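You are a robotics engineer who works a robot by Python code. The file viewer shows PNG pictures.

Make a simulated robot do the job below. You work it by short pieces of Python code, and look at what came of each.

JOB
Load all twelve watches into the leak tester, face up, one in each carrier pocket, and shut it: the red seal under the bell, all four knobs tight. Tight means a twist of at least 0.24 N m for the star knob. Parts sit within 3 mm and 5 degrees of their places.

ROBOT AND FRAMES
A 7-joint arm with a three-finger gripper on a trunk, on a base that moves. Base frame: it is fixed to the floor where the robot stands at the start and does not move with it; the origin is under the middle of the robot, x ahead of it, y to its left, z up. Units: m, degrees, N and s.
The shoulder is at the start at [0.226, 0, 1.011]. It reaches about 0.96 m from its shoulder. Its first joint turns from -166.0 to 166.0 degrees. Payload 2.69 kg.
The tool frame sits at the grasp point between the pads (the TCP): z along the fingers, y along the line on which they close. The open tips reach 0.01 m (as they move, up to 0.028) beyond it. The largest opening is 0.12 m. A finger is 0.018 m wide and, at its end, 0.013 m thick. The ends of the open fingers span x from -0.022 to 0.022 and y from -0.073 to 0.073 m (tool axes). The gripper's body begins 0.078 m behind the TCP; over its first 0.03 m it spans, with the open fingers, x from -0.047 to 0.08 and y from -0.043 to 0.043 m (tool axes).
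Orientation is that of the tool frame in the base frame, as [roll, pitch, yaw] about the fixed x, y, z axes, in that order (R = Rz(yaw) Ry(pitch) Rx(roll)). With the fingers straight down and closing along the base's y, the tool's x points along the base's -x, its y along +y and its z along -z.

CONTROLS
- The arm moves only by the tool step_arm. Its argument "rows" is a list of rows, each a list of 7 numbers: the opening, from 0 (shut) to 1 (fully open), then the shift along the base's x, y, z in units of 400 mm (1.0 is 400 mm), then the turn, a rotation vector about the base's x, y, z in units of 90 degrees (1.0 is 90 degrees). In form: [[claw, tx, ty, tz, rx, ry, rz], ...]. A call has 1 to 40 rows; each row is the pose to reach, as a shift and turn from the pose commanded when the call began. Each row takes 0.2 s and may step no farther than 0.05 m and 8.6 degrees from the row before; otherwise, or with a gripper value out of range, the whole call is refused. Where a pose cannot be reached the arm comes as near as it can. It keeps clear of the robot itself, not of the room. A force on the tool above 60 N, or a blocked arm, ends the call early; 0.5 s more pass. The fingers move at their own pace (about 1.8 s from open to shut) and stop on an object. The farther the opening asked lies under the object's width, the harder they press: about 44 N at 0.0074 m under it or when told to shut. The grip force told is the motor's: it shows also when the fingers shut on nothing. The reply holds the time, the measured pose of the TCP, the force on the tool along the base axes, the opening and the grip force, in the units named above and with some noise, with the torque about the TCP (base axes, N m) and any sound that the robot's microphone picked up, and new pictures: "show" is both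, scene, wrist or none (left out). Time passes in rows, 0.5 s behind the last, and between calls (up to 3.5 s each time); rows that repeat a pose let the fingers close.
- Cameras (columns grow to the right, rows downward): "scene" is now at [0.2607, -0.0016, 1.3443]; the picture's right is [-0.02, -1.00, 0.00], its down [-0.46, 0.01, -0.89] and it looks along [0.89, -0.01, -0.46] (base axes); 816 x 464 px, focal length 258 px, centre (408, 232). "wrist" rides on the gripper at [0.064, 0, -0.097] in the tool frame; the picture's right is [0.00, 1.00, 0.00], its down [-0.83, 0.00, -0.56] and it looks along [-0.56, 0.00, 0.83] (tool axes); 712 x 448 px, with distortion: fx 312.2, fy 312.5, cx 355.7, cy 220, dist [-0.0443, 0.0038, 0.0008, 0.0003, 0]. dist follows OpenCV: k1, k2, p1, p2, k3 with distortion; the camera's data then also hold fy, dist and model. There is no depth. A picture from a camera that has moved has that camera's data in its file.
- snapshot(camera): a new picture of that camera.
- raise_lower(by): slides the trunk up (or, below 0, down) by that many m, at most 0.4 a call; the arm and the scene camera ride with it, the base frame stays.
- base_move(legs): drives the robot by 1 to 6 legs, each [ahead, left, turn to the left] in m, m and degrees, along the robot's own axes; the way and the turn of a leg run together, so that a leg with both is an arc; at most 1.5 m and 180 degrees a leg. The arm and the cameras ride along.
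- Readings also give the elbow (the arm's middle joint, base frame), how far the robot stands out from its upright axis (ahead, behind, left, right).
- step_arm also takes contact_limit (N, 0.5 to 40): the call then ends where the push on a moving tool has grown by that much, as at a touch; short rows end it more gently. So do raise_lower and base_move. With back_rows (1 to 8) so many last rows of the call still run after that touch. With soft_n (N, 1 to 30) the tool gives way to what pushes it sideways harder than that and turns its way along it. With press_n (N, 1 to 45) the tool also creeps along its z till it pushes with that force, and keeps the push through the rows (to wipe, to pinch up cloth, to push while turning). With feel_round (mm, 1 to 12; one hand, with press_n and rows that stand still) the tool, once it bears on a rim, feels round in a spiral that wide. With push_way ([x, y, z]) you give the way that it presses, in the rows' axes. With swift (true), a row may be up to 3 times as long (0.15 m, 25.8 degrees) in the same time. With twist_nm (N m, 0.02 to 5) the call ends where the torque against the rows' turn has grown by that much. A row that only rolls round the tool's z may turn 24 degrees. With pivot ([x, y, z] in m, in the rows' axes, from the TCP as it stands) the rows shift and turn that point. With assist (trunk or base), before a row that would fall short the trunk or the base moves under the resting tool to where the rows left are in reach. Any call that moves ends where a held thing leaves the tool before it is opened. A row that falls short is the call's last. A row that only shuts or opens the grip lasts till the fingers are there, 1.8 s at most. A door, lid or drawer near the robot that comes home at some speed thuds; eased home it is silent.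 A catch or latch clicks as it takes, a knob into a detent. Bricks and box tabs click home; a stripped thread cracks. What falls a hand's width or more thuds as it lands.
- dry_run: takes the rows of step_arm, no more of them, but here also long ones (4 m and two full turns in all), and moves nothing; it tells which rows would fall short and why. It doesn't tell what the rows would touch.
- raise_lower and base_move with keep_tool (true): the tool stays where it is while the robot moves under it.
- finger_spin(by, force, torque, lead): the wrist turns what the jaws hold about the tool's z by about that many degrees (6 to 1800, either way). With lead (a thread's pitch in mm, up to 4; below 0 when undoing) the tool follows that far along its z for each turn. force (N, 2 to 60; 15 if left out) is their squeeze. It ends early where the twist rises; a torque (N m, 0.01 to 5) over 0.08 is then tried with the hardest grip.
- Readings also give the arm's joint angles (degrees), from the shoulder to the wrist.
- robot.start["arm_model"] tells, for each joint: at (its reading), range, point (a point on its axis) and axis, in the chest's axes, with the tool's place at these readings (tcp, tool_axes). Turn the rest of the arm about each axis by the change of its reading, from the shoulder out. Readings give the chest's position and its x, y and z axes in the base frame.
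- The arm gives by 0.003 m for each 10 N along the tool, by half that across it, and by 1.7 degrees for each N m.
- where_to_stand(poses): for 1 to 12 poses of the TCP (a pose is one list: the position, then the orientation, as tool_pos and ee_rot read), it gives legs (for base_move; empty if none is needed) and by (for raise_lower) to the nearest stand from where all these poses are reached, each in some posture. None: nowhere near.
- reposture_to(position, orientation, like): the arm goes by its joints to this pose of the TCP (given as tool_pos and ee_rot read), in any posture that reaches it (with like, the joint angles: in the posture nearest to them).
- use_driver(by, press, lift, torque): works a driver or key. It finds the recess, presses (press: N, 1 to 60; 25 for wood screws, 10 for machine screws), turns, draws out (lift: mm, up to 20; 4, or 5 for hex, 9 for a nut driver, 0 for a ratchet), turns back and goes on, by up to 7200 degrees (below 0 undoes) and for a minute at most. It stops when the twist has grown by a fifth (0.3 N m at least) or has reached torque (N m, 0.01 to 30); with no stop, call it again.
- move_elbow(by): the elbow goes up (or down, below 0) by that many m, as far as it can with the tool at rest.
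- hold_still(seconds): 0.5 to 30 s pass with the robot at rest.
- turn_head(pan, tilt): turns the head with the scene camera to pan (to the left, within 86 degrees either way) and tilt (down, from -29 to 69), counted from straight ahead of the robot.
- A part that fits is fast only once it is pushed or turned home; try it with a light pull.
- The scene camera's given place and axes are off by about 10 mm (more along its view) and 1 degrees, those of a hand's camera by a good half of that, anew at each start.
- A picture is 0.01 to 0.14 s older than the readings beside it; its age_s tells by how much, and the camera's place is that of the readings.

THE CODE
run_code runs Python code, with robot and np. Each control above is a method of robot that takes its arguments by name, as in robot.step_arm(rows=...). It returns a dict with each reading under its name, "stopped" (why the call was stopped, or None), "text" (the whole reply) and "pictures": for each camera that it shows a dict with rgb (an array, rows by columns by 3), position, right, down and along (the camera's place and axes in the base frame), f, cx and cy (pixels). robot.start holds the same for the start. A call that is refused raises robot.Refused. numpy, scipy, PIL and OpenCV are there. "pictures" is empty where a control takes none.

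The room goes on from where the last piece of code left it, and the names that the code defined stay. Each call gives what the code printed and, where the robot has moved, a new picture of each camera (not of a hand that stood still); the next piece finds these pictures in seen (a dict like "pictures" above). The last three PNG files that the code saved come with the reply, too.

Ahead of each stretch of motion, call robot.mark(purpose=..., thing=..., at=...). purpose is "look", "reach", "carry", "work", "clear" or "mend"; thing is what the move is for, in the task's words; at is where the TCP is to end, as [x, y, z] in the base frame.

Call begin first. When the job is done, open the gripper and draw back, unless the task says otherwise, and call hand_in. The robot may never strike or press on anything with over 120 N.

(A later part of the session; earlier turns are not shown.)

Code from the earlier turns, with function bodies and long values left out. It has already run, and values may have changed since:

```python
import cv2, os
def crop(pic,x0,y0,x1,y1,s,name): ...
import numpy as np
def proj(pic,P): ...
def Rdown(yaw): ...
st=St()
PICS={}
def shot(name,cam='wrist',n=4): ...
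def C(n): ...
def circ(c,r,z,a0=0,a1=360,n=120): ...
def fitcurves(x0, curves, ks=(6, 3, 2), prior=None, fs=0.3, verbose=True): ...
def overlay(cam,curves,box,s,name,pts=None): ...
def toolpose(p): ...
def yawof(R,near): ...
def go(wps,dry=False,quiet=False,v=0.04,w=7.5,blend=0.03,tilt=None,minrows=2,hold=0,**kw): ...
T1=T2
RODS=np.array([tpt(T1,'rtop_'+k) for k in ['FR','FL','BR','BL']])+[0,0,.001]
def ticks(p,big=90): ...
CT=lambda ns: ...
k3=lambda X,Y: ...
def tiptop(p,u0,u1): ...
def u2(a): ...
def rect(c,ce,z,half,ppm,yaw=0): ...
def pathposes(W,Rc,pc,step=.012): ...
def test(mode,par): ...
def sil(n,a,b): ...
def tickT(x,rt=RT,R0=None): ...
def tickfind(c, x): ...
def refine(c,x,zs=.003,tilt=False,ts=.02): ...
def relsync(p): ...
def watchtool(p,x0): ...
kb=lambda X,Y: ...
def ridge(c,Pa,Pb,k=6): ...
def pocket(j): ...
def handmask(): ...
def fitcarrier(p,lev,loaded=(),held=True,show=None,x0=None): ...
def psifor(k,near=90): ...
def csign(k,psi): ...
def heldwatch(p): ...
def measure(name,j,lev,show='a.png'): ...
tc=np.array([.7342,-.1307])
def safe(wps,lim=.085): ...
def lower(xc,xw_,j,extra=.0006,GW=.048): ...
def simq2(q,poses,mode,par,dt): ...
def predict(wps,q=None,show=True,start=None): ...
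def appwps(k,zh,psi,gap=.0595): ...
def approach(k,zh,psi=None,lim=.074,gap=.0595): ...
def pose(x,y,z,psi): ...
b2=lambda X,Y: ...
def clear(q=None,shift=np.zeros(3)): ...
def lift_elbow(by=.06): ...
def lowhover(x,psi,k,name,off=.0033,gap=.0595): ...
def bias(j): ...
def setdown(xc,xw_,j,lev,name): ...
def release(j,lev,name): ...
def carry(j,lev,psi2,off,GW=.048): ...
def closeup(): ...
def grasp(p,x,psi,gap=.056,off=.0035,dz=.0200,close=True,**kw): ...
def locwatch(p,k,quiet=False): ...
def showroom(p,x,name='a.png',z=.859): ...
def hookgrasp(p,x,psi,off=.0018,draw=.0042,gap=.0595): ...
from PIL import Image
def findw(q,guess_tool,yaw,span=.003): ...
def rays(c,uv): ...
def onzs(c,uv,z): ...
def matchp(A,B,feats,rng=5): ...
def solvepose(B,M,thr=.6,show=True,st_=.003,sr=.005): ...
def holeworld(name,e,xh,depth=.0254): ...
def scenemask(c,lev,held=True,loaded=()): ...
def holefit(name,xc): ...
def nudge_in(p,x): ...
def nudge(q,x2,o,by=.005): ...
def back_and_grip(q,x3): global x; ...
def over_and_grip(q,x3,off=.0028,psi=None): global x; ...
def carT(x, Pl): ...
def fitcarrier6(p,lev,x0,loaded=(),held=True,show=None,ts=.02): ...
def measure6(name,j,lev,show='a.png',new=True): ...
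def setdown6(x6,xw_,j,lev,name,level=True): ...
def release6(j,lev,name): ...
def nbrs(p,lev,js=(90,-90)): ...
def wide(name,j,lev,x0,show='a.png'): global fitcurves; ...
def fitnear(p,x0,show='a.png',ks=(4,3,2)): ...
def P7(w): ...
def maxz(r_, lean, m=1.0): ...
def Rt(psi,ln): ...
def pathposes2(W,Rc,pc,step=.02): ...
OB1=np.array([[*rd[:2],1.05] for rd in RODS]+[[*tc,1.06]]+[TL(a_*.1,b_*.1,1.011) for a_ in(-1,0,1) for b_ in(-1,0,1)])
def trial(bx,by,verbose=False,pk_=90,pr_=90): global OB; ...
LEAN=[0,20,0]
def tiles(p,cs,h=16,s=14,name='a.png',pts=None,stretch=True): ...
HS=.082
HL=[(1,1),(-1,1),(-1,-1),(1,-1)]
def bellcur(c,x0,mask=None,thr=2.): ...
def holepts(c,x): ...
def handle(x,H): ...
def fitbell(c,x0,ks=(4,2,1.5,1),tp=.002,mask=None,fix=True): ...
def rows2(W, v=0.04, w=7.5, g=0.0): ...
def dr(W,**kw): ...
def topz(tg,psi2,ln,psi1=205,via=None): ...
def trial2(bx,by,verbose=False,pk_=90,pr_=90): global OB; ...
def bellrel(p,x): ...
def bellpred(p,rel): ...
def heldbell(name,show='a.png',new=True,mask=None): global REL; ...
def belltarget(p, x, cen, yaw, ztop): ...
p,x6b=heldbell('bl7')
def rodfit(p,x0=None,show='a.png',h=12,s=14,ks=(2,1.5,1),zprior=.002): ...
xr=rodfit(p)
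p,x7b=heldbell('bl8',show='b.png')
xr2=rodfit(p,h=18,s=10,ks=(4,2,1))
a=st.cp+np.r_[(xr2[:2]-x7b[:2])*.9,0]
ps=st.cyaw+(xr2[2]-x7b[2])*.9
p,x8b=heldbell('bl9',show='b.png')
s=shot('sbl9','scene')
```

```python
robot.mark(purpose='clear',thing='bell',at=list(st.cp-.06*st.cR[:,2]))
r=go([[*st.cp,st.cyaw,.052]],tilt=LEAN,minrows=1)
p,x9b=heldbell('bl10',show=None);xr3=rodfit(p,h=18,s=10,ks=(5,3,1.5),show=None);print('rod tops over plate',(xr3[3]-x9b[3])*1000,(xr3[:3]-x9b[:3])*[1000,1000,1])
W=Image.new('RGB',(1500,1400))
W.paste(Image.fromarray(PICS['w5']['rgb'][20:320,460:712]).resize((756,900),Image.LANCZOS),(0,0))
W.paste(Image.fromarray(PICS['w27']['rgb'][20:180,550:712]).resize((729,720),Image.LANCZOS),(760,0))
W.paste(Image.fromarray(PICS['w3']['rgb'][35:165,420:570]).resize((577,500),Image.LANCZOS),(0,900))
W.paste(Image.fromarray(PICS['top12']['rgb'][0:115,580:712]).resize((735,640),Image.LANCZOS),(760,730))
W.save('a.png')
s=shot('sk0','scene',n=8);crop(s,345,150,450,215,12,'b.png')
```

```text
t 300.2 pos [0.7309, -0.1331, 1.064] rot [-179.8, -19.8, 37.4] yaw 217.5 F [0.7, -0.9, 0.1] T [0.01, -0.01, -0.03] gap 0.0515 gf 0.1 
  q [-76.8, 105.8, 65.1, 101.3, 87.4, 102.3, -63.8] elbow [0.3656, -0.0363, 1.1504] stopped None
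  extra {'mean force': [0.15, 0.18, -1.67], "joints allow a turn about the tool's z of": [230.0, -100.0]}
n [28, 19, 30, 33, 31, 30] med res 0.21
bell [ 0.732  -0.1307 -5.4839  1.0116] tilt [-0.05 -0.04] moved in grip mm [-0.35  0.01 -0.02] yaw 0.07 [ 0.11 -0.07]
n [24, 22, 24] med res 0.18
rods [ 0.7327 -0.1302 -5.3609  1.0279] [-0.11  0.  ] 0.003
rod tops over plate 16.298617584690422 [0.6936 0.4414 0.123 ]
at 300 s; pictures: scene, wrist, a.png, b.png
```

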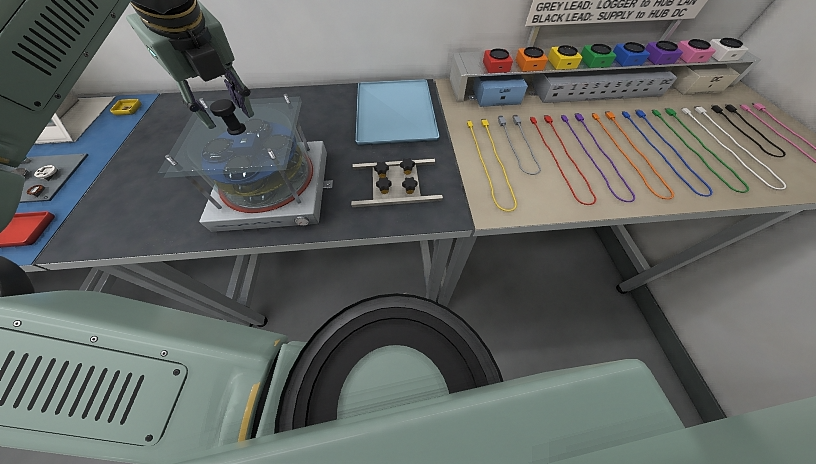

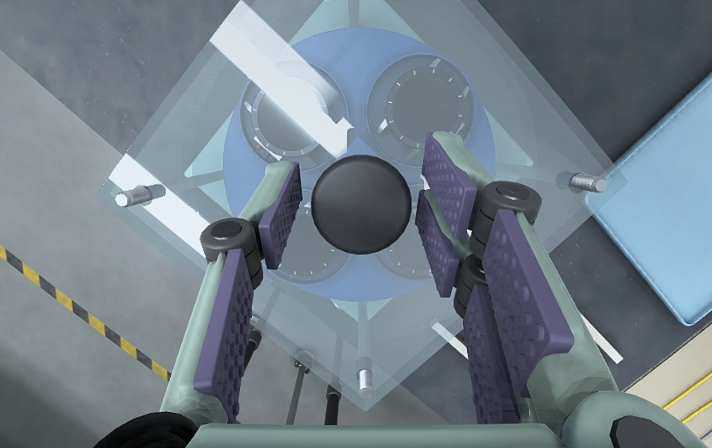

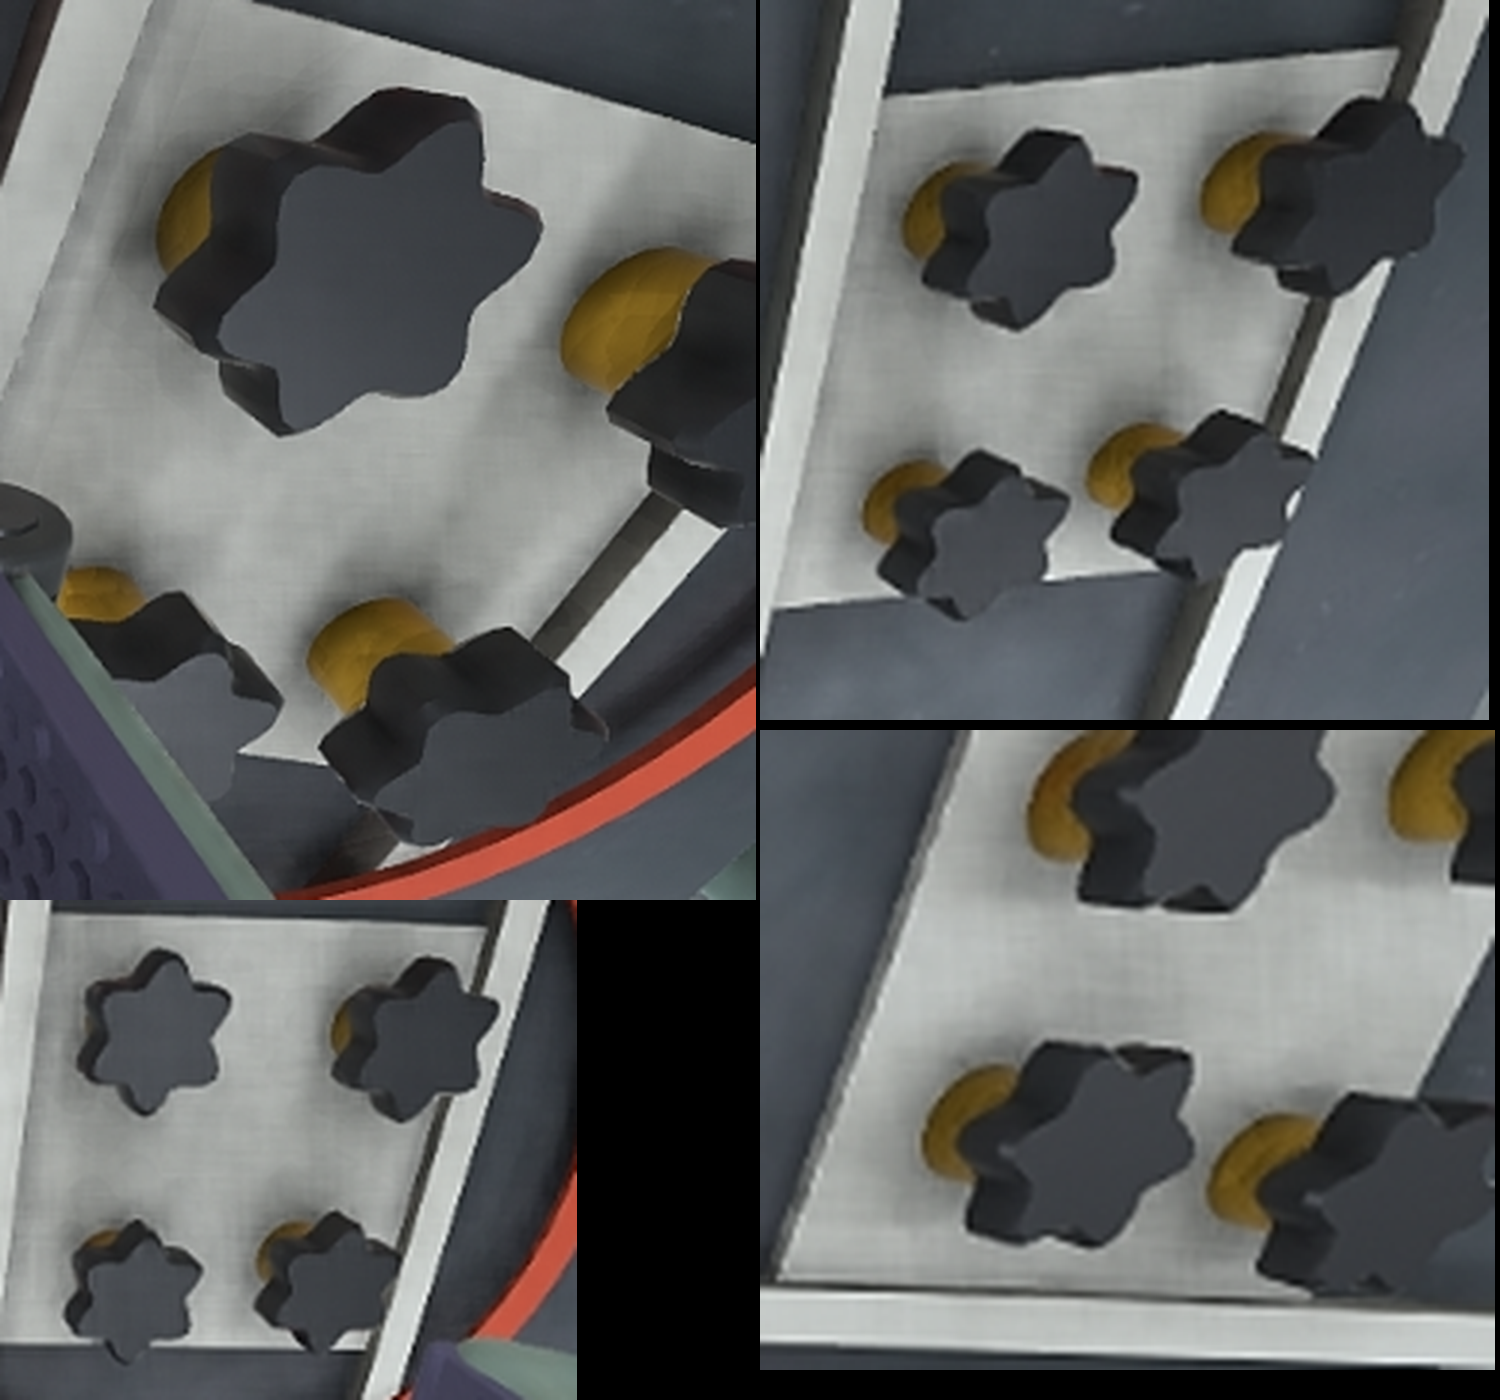

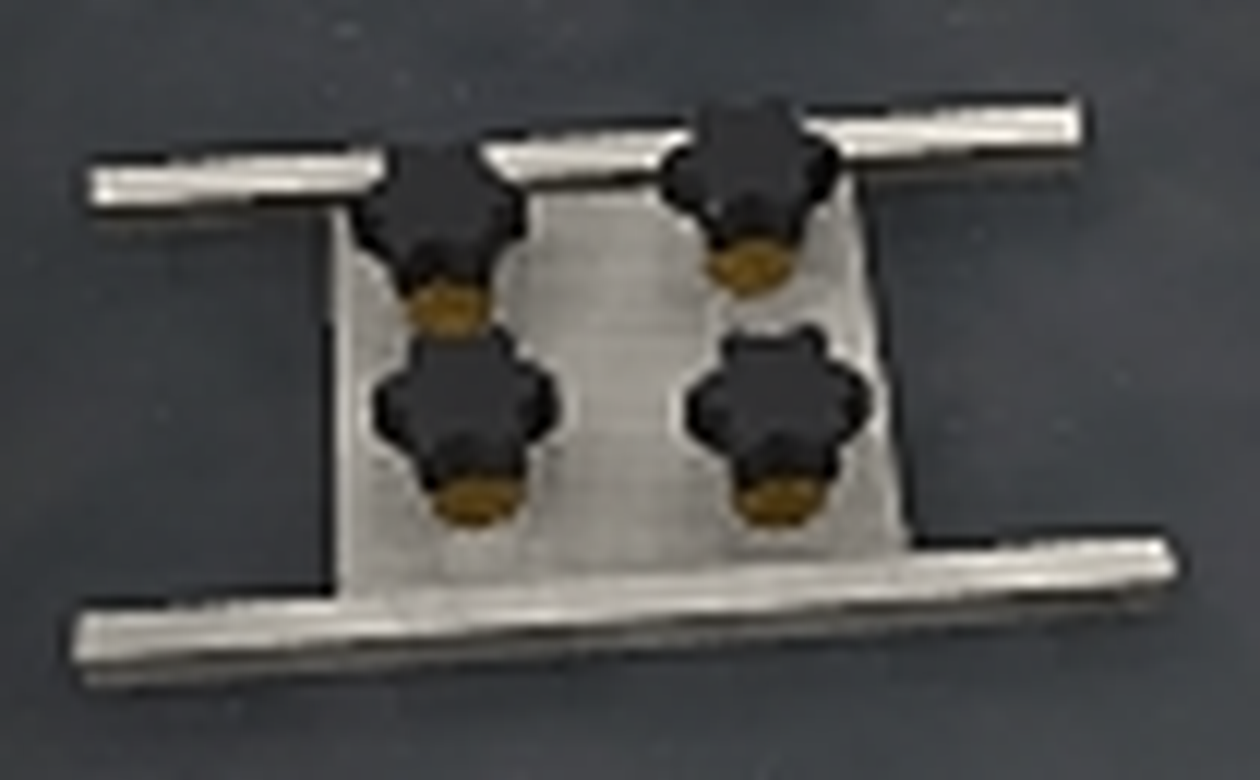

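```python
def star(ce,yaw,z,R0,a6,a0=0,a1=360,n=120,dr=0):
    th=np.radians(np.linspace(a0,a1,n,endpoint=False));r_=R0+a6*np.cos(6*th)+dr;th=th+np.radians(yaw)
    return np.stack([ce[0]+r_*np.cos(th),ce[1]+r_*np.sin(th),np.full(n,z)],1)
c5,c3,c27=C('w5'),C('w3'),C('w27')
u5=np.array([(385,268)])/3+[460,20]-.5;u3=np.array([(165,1032-900),(430,1042-900),(143,1305-900),(335,1302-900)])/3.846+[420,35]-.5
u27=np.array([(1048-760,237),(1372-760,200),(992-760,543),(1240-760,510)])/4.5+[550,20]-.5
for z_ in(.875,.885,.895):
    print(z_,onzs(c5,u5,z_).round(4)[:,:2].ravel(),onzs(c3,u3,z_).round(4)[:,:2].ravel(),onzs(c27,u27,z_).round(4)[:,:2].ravel())
K0=onzs(c3,u3,.885)[:,:2]
overlay(c5,[np.concatenate([star(k_,85,.885,.0165,.0022) for k_ in K0]),np.concatenate([np.r_[circ(k_,.010,.853,n=50),star(k_,85,.869,.0175,.0025)] for k_ in K0])],(460,20,712,320),4,'a.png')
```

```text
0.875 [ 0.7194 -0.4533] [ 0.7214 -0.4526  0.6573 -0.4462  0.7208 -0.3855  0.6693 -0.3825] [ 0.7196 -0.4503  0.6552 -0.4453  0.7187 -0.3864  0.6641 -0.3831]
0.885 [ 0.7269 -0.4551] [ 0.7245 -0.4542  0.6624 -0.448   0.7239 -0.3893  0.674  -0.3863] [ 0.7269 -0.4532  0.6647 -0.4484  0.726  -0.3915  0.6733 -0.3884]
0.895 [ 0.7345 -0.4569] [ 0.7275 -0.4558  0.6675 -0.4498  0.727  -0.393   0.6788 -0.3902] [ 0.7342 -0.4562  0.6743 -0.4515  0.7333 -0.3967  0.6826 -0.3936]
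at 300 s; pictures: a.png
```

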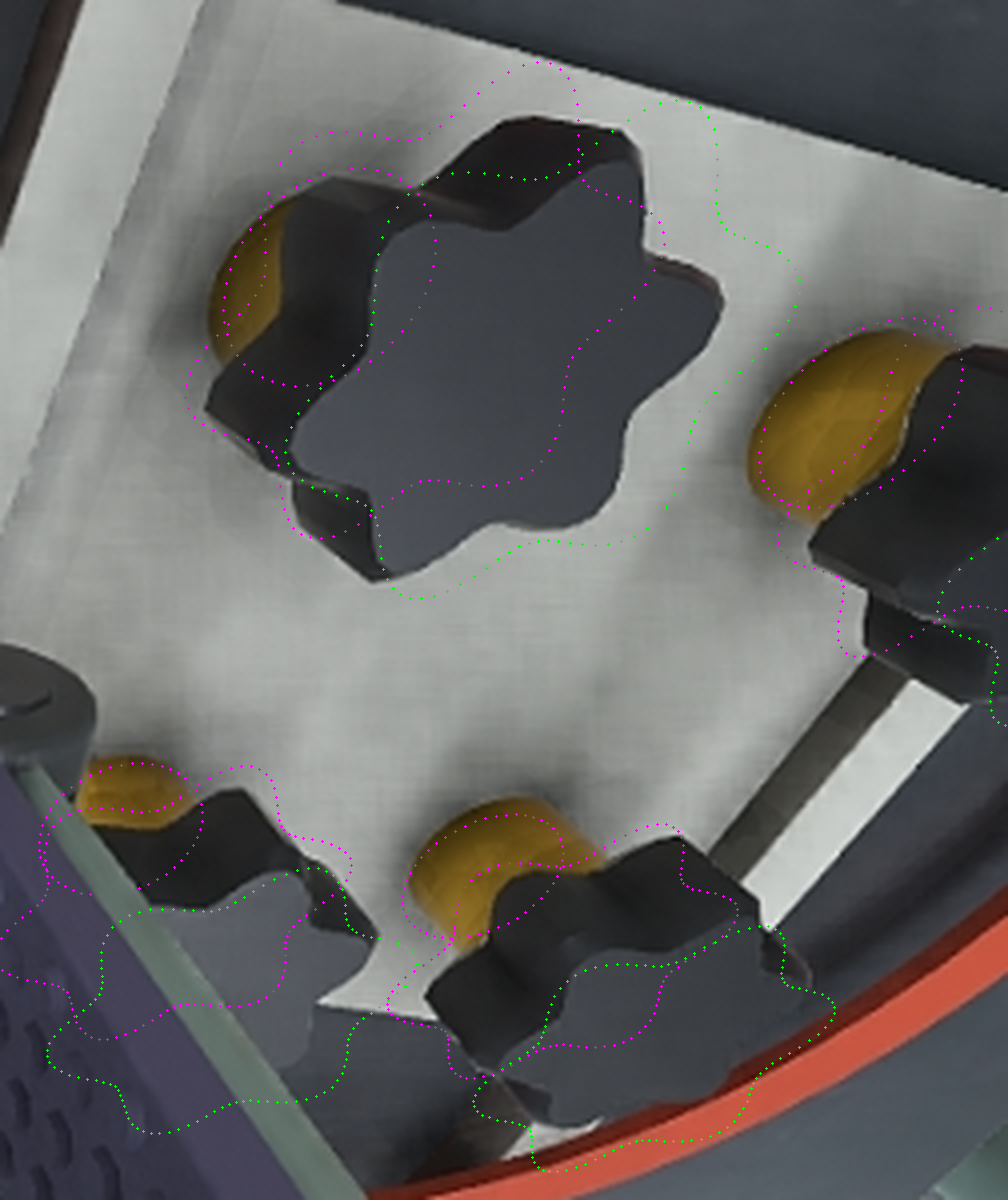

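```python
def knobmask(c,ce,yaw,G,box,ss=4):
    # G: ztop,R0top,a6,R0mid,zmid,zbot,Rnut,zbase
    x0,y0,x1,y1=box;W,H=(x1-x0)*ss,(y1-y0)*ss;out=[]
    def pix(P): return np.round(((proj(c,P)-[x0,y0]+.5)*ss-.5)*16).astype(np.int32)
    m=np.zeros((H,W),np.uint8);cv2.fillConvexPoly(m,cv2.convexHull(pix(np.r_[circ(ce,G[6],G[7],n=48),circ(ce,G[6],G[5],n=48)])),255,cv2.LINE_AA,4);nut=m/255.
    m=np.zeros((H,W),np.uint8)
    for z_ in np.linspace(G[5],G[0],16): cv2.fillPoly(m,[pix(star(ce,yaw,z_,np.interp(z_,[G[5],G[4],G[0]],[G[3],G[3],G[1]]),G[2],n=72))],255,cv2.LINE_AA,4)
    body=m/255.
    m=np.zeros((H,W),np.uint8);cv2.fillPoly(m,[pix(star(ce,yaw,G[0],G[1],G[2],n=72))],255,cv2.LINE_AA,4);top=m/255.
    L=np.stack([nut*(1-body),body*(1-top),top,(1-nut)*(1-body)],2)
    return cv2.GaussianBlur(cv2.resize(L.astype(np.float32),(x1-x0,y1-y0),interpolation=cv2.INTER_AREA),(0,0),.7)
def knobres(c,ce,yaw,G,box,wt=None):
    L=knobmask(c,ce,yaw,G,box).reshape(-1,4);I=cv2.GaussianBlur(c['rgb'][box[1]:box[3],box[0]:box[2]].astype(np.float32),(0,0),.5).reshape(-1,3)
    I=np.c_[np.minimum(I.mean(1),110)*1.5,I[:,0]-I[:,2]]
    if wt is not None: L=L*wt.reshape(-1,1);I=I*wt.reshape(-1,1)
    co=np.linalg.solve(L.T@L+1e-3*np.eye(4),L.T@I);return (L@co-I).ravel()
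views=[(c5,(505,40,648,172),0),(c3,(434,42,486,96),0),(c27,(576,42,640,98),0),(c27,(568,114,626,162),2),(c3,(430,112,480,150),2)]
def ff(v):
    G=v[:8];res=[]
    for i,(c_,box,kk) in enumerate(views):
        off=v[14+2*(i//1):16+2*(i//1)]
        res.append(knobres(c_,v[8+3*(kk//2):10+3*(kk//2)]+off,v[10+3*(kk//2)]*1000,G,box)*(1 if i else .6))
    return np.r_[np.concatenate(res),v[14:]/.001*60,(G[7]-.853)/.001*60]
v0=np.r_[.881,.0145,.002,.0158,.877,.867,.0105,.853,.7235,-.4538,.085,.723,-.388,.085,np.zeros(10)]
def lsq(f,v0,h=1.5e-4,it=25,fs=20):
    v=v0.copy()
    for _ in range(it):
        r0=f(v);w=1/np.sqrt(1+(r0/fs)**2);w[-12:]=1;J=np.stack([(f(v+h*e)-f(v-h*e))/(2*h) for e in np.eye(len(v))],1)*w[:,None]
        A_=J.T@J;d=np.linalg.solve(A_+1e-3*np.diag(np.diag(A_))+1e3*np.eye(len(v)),-J.T@(r0*w));d*=min(1,.0012/np.abs(d).max());v+=d
        if np.abs(d).max()<2e-5: break
    return v
import time;t0=time.time();v=lsq(ff,v0,it=14);print(v.round(4),time.time()-t0)
G=v[:8];ce=v[8:10]+v[14:16]
overlay(c5,[star(ce,v[10]*1000,G[0],G[1],G[2]),np.r_[circ(ce,G[6],G[7],n=50),star(ce,v[10]*1000,G[5],G[3],G[2])]],(490,30,660,180),7,'a.png')
```

```text
[ 0.8827  0.0138  0.0024  0.015   0.8803  0.8707  0.0098  0.8514  0.7249 -0.4526  0.0845  0.7243 -0.389   0.084   0.0004 -0.0002 -0.0001  0.     -0.0002
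  0.0002 -0.0001  0.0002  0.0001 -0.0002] 37.5502028465271
at 300 s; pictures: a.png
```

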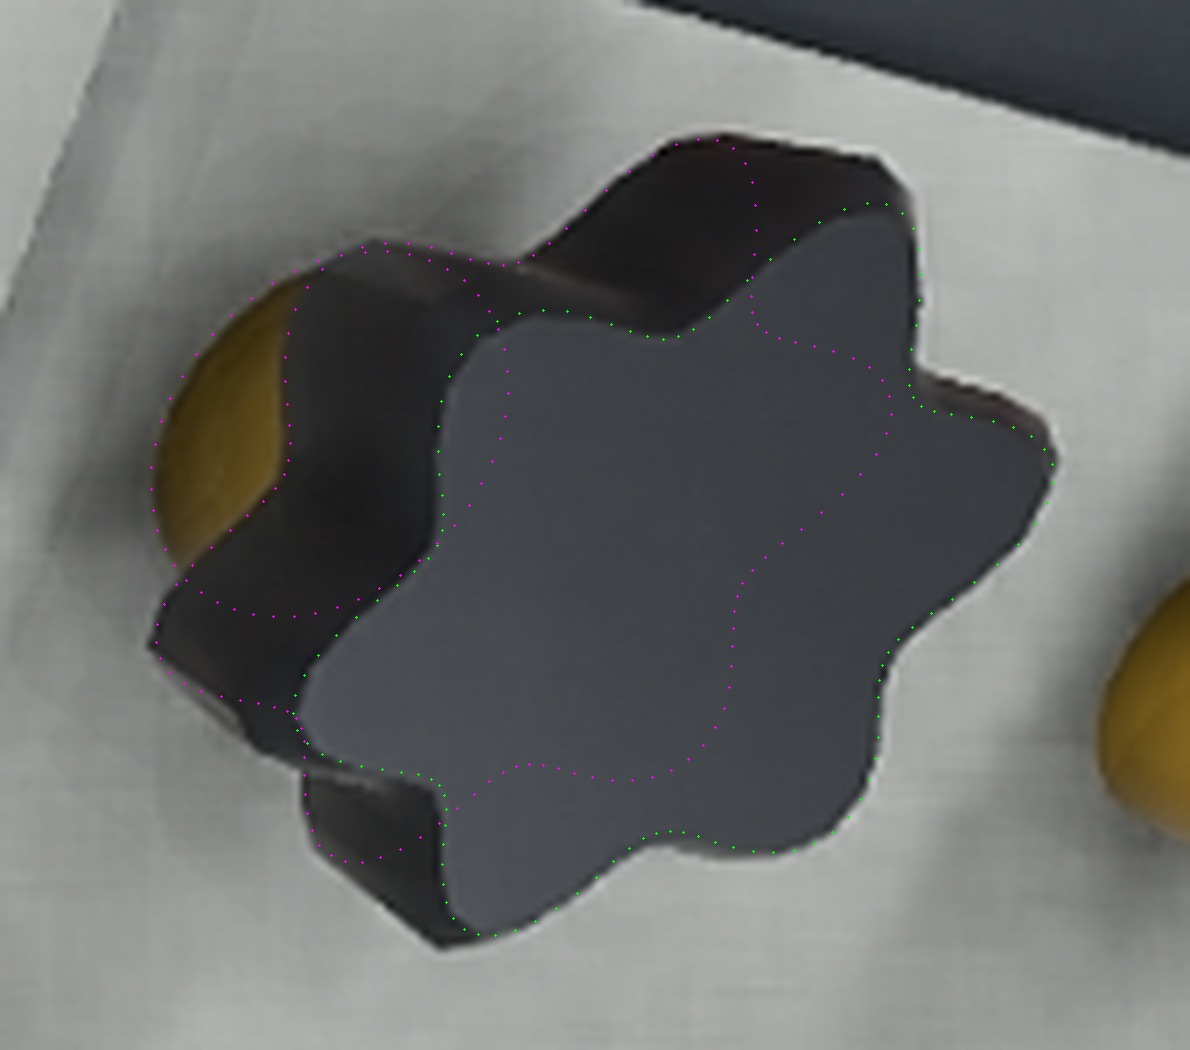

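```python
OB=OB1;KG=G.copy();KZ=.8827
KP={0:np.array([.7249,-.4526]),1:np.array([.661,-.4468]),2:np.array([.7243,-.389]),3:np.array([.6725,-.3855])}
a=st.cp.copy();zt=st.cR[:,2];b=a-.055*zt;kk=3;psi=204.3
wps=[[*b,217.5,.05],[.69,-.29,1.105,210,.042],[*KP[kk],1.02,psi,.040],[*KP[kk],.935,psi,.040]]
predict(wps+[[*KP[kk],.894,psi,.04]]);go(wps,dry=True)
robot.mark(purpose='reach',thing='star knob',at=[*KP[kk],.894])
# keep the lean while the fingers leave the handle, then straighten
r=go(wps[:1],tilt=LEAN,v=.03,quiet=True)
r=go(wps[1:],blend=.025);print(clear())
p=shot('k3a');crop(p,180,40,540,300,4,'a.png')
```

```text
[  0.717  -0.144   1.111 217.5  ] [-72. 118.  73.  81.  64. 109. -55.] clear [0.326 0.231]
[  0.69   -0.29    1.105 210.   ] [-66. 118.  67.  97.  58. 107. -71.] clear [0.312 0.246]
[  0.672  -0.386   1.02  204.3  ] [-58. 113.  71. 111.  62.  99. -83.] clear [0.259 0.19 ]
[  0.672  -0.386   0.935 204.3  ] [-58. 106.  78. 117.  70.  92. -85.] clear [0.236 0.135]
[  0.672  -0.386   0.894 204.3  ] [-58. 103.  83. 120.  75.  90. -87.] clear [0.224 0.11 ]
12 rows; dry: every row is in reach
t 304.2 pos [0.6744, -0.3847, 0.9349] rot [180.0, 0.1, 24.4] yaw 204.4 F [0.4, -0.3, -0.5] T [0.02, 0.0, -0.02] gap 0.0407 gf 0.0 
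  q [-56.8, 101.8, 76.2, 116.9, 73.1, 96.6, -86.7] elbow [0.4814, -0.0852, 1.1178] stopped None
  extra {"joints allow a turn about the tool's z of": [260.0, -90.0]}
[0.215 0.122]
at 304 s; pictures: scene, wrist, a.png
```

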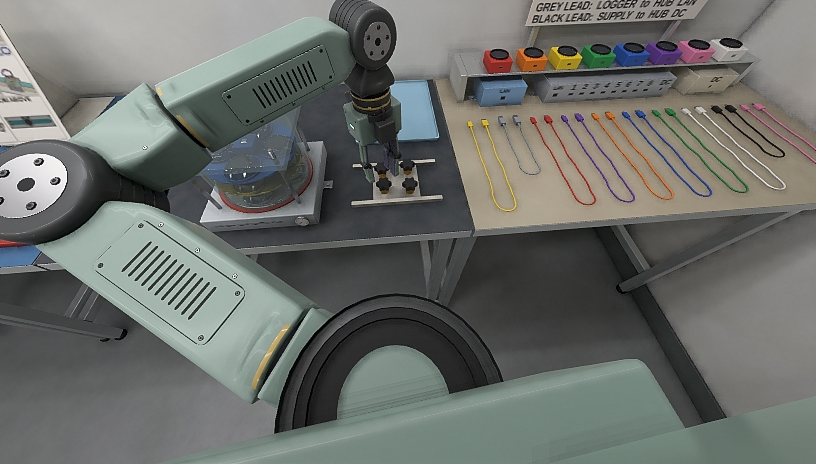

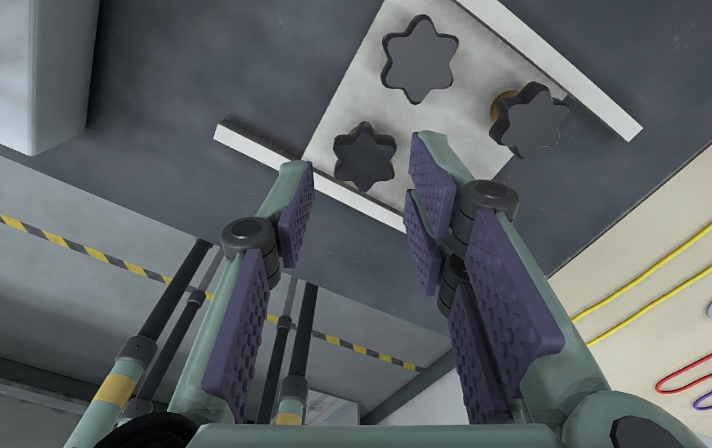

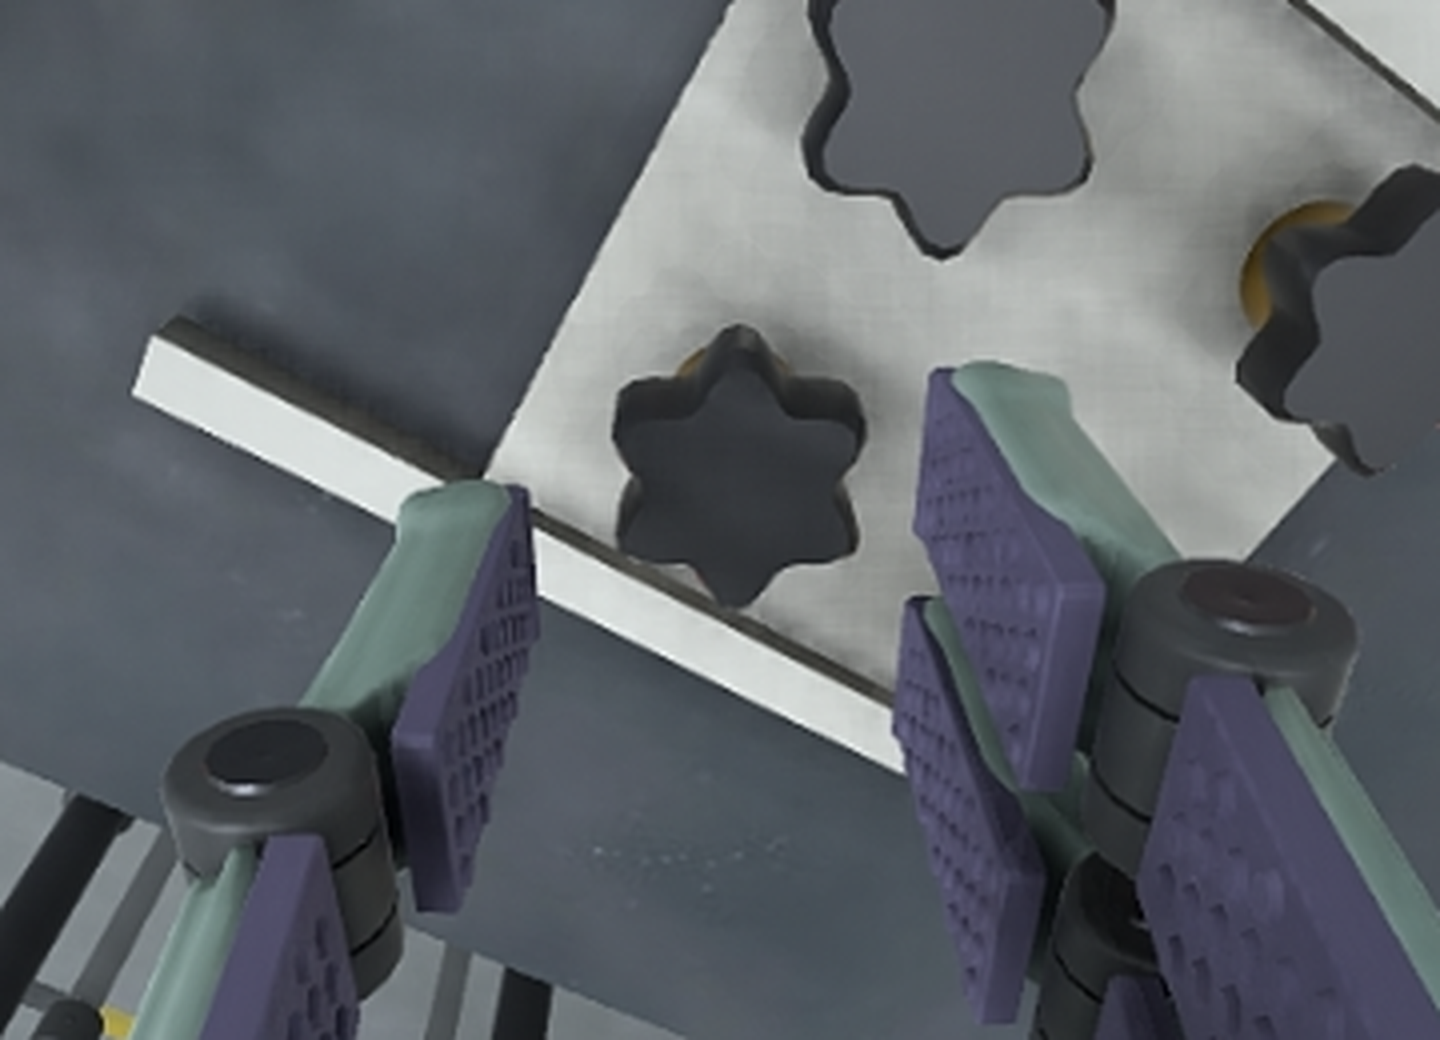

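```python
def Gz(z): 
    G=KG.copy();G[[0,4,5,7]]+=z-KG[0];return G
def locknob(p,ce,yaw,z=KZ,zs=.002,show=None,wt=None,it=15):
    c=C(p);uv=proj(c,np.r_[circ(ce,.0205,z,n=24),circ(ce,.0205,z-.012,n=24),circ(ce,.012,z-.031,n=24)])
    box=(max(int(uv[:,0].min())-2,0),max(int(uv[:,1].min())-2,0),min(int(uv[:,0].max())+3,712),min(int(uv[:,1].max())+3,420))
    w=None if wt is None else wt[box[1]:box[3],box[0]:box[2]].astype(float)
    def f(v): return np.r_[knobres(c,v[:2],v[2]*1000,Gz(v[3]),box,w),np.zeros(11),(v[3]-z)/zs*60]
    v=lsq(f,np.array([ce[0],ce[1],yaw/1000,z]),it=it,h=1.5e-4,fs=40);v[2]*=1000;t,R=toolpose(p);o=R.T@(np.r_[v[:2],v[3]]-t)
    print('knob',v,'in tool',(o*1000).round(1),'yaw off %.1f'%((v[2]-yawof(R,0)+30)%60-30))
    if show:
        G=Gz(v[3]);overlay(c,[star(v,v[2],G[0],G[1],G[2]),np.r_[circ(v,G[6],G[7],n=50),star(v,v[2],G[5],G[3],G[2])]],(box[0]-15,box[1]-15,box[2]+15,box[3]+15),8,show)
    return v,o
KX={}
for k_ in(3,2,0): KX[k_],o=locknob(p,KP[k_],84.3,show='a.png' if k_==3 else None)
```

```text
knob [ 0.6718 -0.3878 84.8591  0.8835] in tool [-2.   2.4 51.2] yaw off 0.3
knob [ 0.7232 -0.3892 84.7609  0.8831] in tool [44.1 25.  51.5] yaw off 0.2
knob [ 0.7237 -0.4512 84.8781  0.8854] in tool [18.8 81.6 49.4] yaw off 0.3
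at 304 s; pictures: a.png
```

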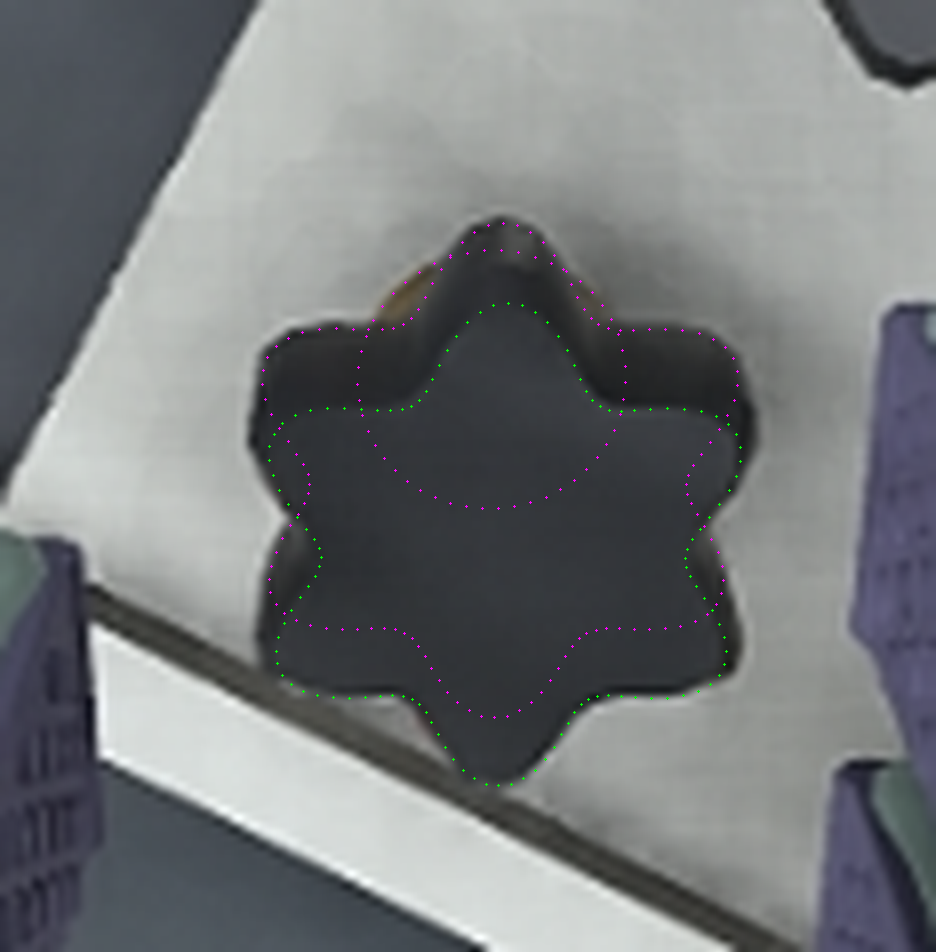

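```python
def knobdown(p,v,name):
    relsync(p);psi=st.cyaw+((v[2]-st.cyaw+30)%60-30)
    r=go([[*v[:2],v[3]+.032,psi,.040],[*v[:2],v[3]+.011,psi,.040]],v=.014,blend=.003,quiet=True)
    q=shot(name);v2,o=locknob(q,v[:2],v[2],v[3],show='a.png',wt=handmask2);print(r['force'],clear());return q,v2,o
handmask2=np.ones((448,712),np.uint8)
cv2.fillPoly(handmask2,[np.array([(270,155),(318,155),(319,205),(300,275),(270,275)]),np.array([(406,128),(460,128),(460,300),(422,300),(400,235)])],0)
q,v2,o=knobdown(p,KX[3],'k3b')
```

```text
knob [ 0.6741 -0.3879 85.1081  0.8852] in tool [2.  0.7 9.7] yaw off 0.7
[-0.9, -0.1, 0.2] [0.208 0.103]
at 306 s; pictures: scene, wrist, a.png
```

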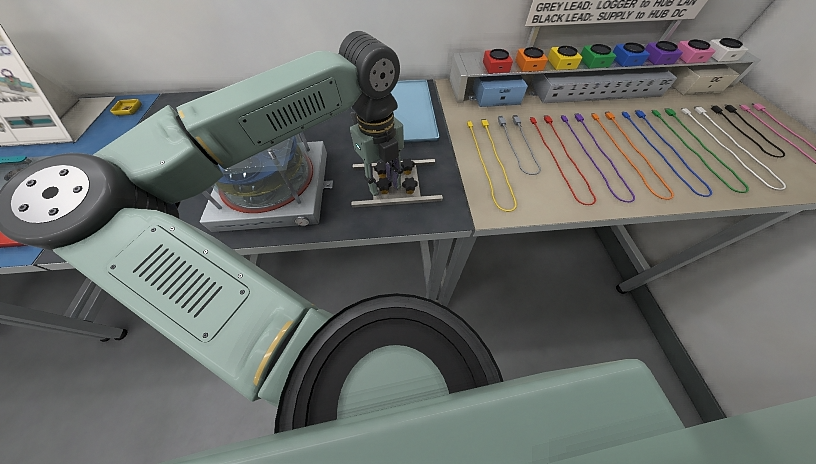

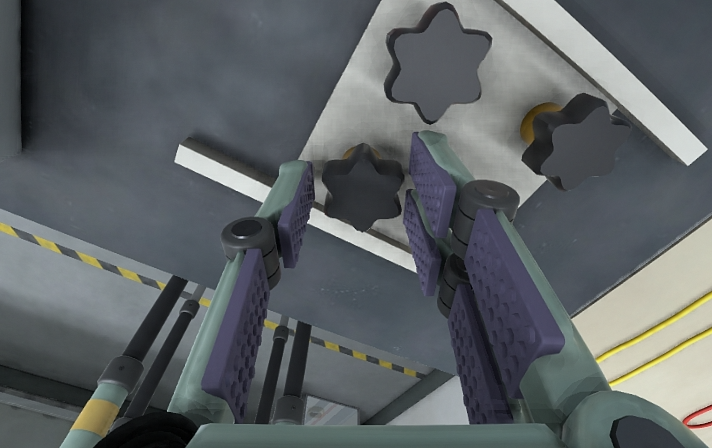

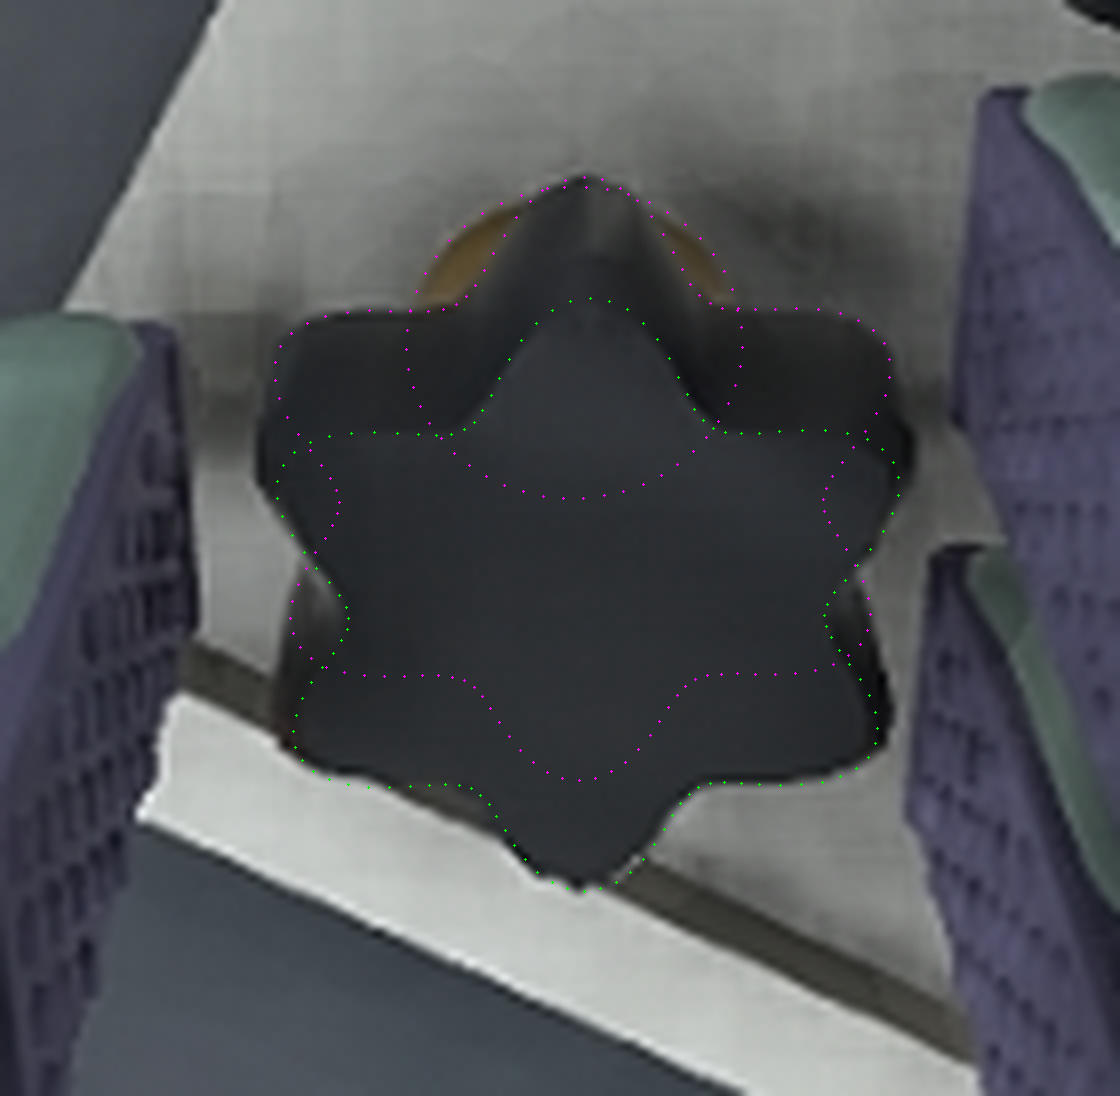

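```python
def knobgrip(q,v2,o,name):
    relsync(q)
    if np.hypot(o[0],o[1])>.0008:
        a=st.cp+st.cR@np.array([o[0]*.85,o[1]*.85,0]);go([[*a,st.cyaw,.040]],v=.003,quiet=True)
    r=go([[*st.cp,st.cyaw,.02]],minrows=1,hold=1,quiet=True);print('gap',r['finger_gap'],r['grasp_force'],r['force'])
    q=shot(name);t,R=toolpose(q);P0=t+R@np.array([0,0,o[2]]);v3,o3=locknob(q,P0[:2],v2[2],P0[2],show='a.png',wt=handmask3);return q,v3,o3
handmask3=np.ones((448,712),np.uint8)
cv2.fillPoly(handmask3,[np.array([(280,155),(326,155),(327,205),(315,275),(280,275)]),np.array([(400,126),(460,126),(460,300),(412,300),(395,235)])],0)
q,v3,o3=knobgrip(q,v2,o,'k3c')
```

```text
gap 0.0314 44.0 [-0.2, 0.9, -0.4]
knob [ 0.6726 -0.3861 84.5685  0.8849] in tool [ 0.4  0.  10.4] yaw off 0.1
at 308 s; pictures: scene, wrist, a.png
```

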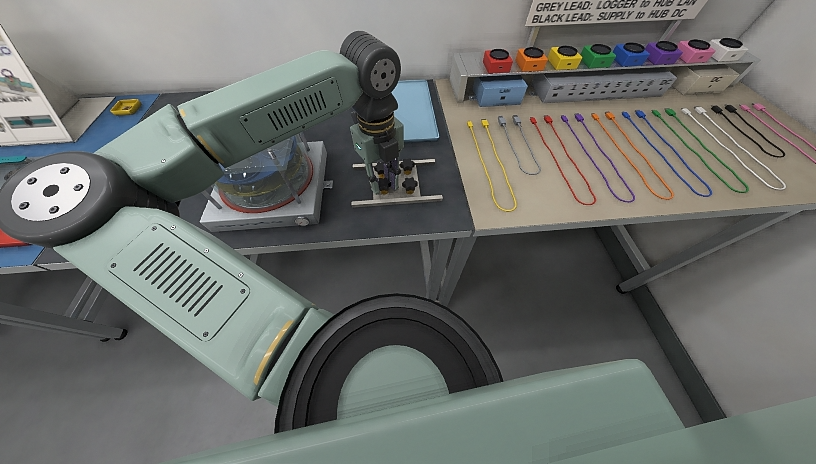

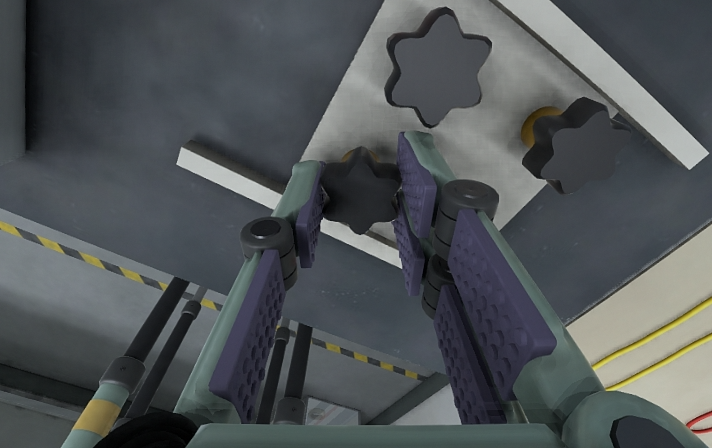

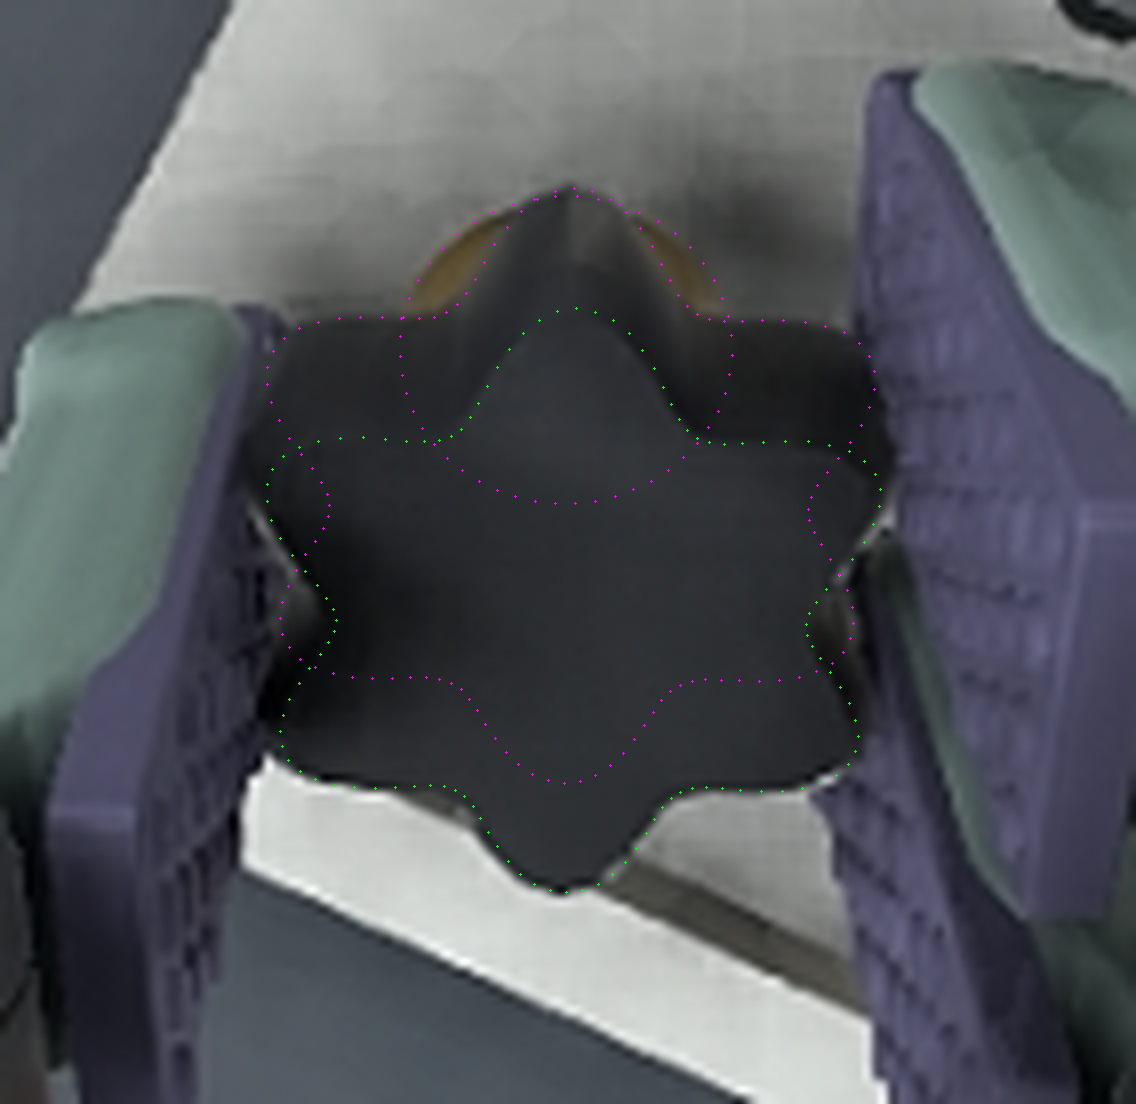

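```python
KO=o3.copy();NB=KO[2]+.0313
def knobcarry(ri,psi2=None,zh=None):
    rd=RODS[ri];a=st.cp.copy();y0=st.cyaw;psi2=y0 if psi2 is None else psi2;tg=np.array(rd[:2])-(Rdown(psi2)@KO)[:2];zh=1.0277+NB+.030
    zc=1.103 if ri in(0,2) else 1.122
    wps=[[a[0],a[1],a[2]+.06,y0,.02],[a[0]*.7+tg[0]*.3,-.33,1.07,y0*.6+psi2*.4,.02],[a[0]*.3+tg[0]*.7,-.28,zc,y0*.3+psi2*.7,.02],[*tg,zc,psi2,.02],[*tg,zh,psi2,.02]]
    robot.mark(purpose='carry',thing='star knob',at=[*tg,1.0277+NB])
    safe(wps,.08);return go(wps,blend=.02)
ri=0;r=knobcarry(ri)
p=shot('r0a');crop(p,230,60,490,280,5,'a.png');print(proj(C(p),np.array([[*RODS[ri][:2],1.0277]])))
```

```text
predicted clearance 0.11 end q [-81. 116.  64. 101.  58. 108. -56.]
t 309.9 pos [0.6418, -0.2039, 1.0978] rot [-179.7, -0.1, 24.5] yaw 204.5 F [0.0, 0.9, -0.7] T [0.01, 0.02, 0.0] gap 0.0314 gf 43.8 
  q [-78.5, 112.0, 60.9, 101.4, 60.9, 111.8, -58.5] elbow [0.3536, -0.0459, 1.1888] stopped None
  extra {"joints allow a turn about the tool's z of": [230.0, -10.0]}
[[364.4129 141.3655]]
at 310 s; pictures: scene, wrist, a.png
```

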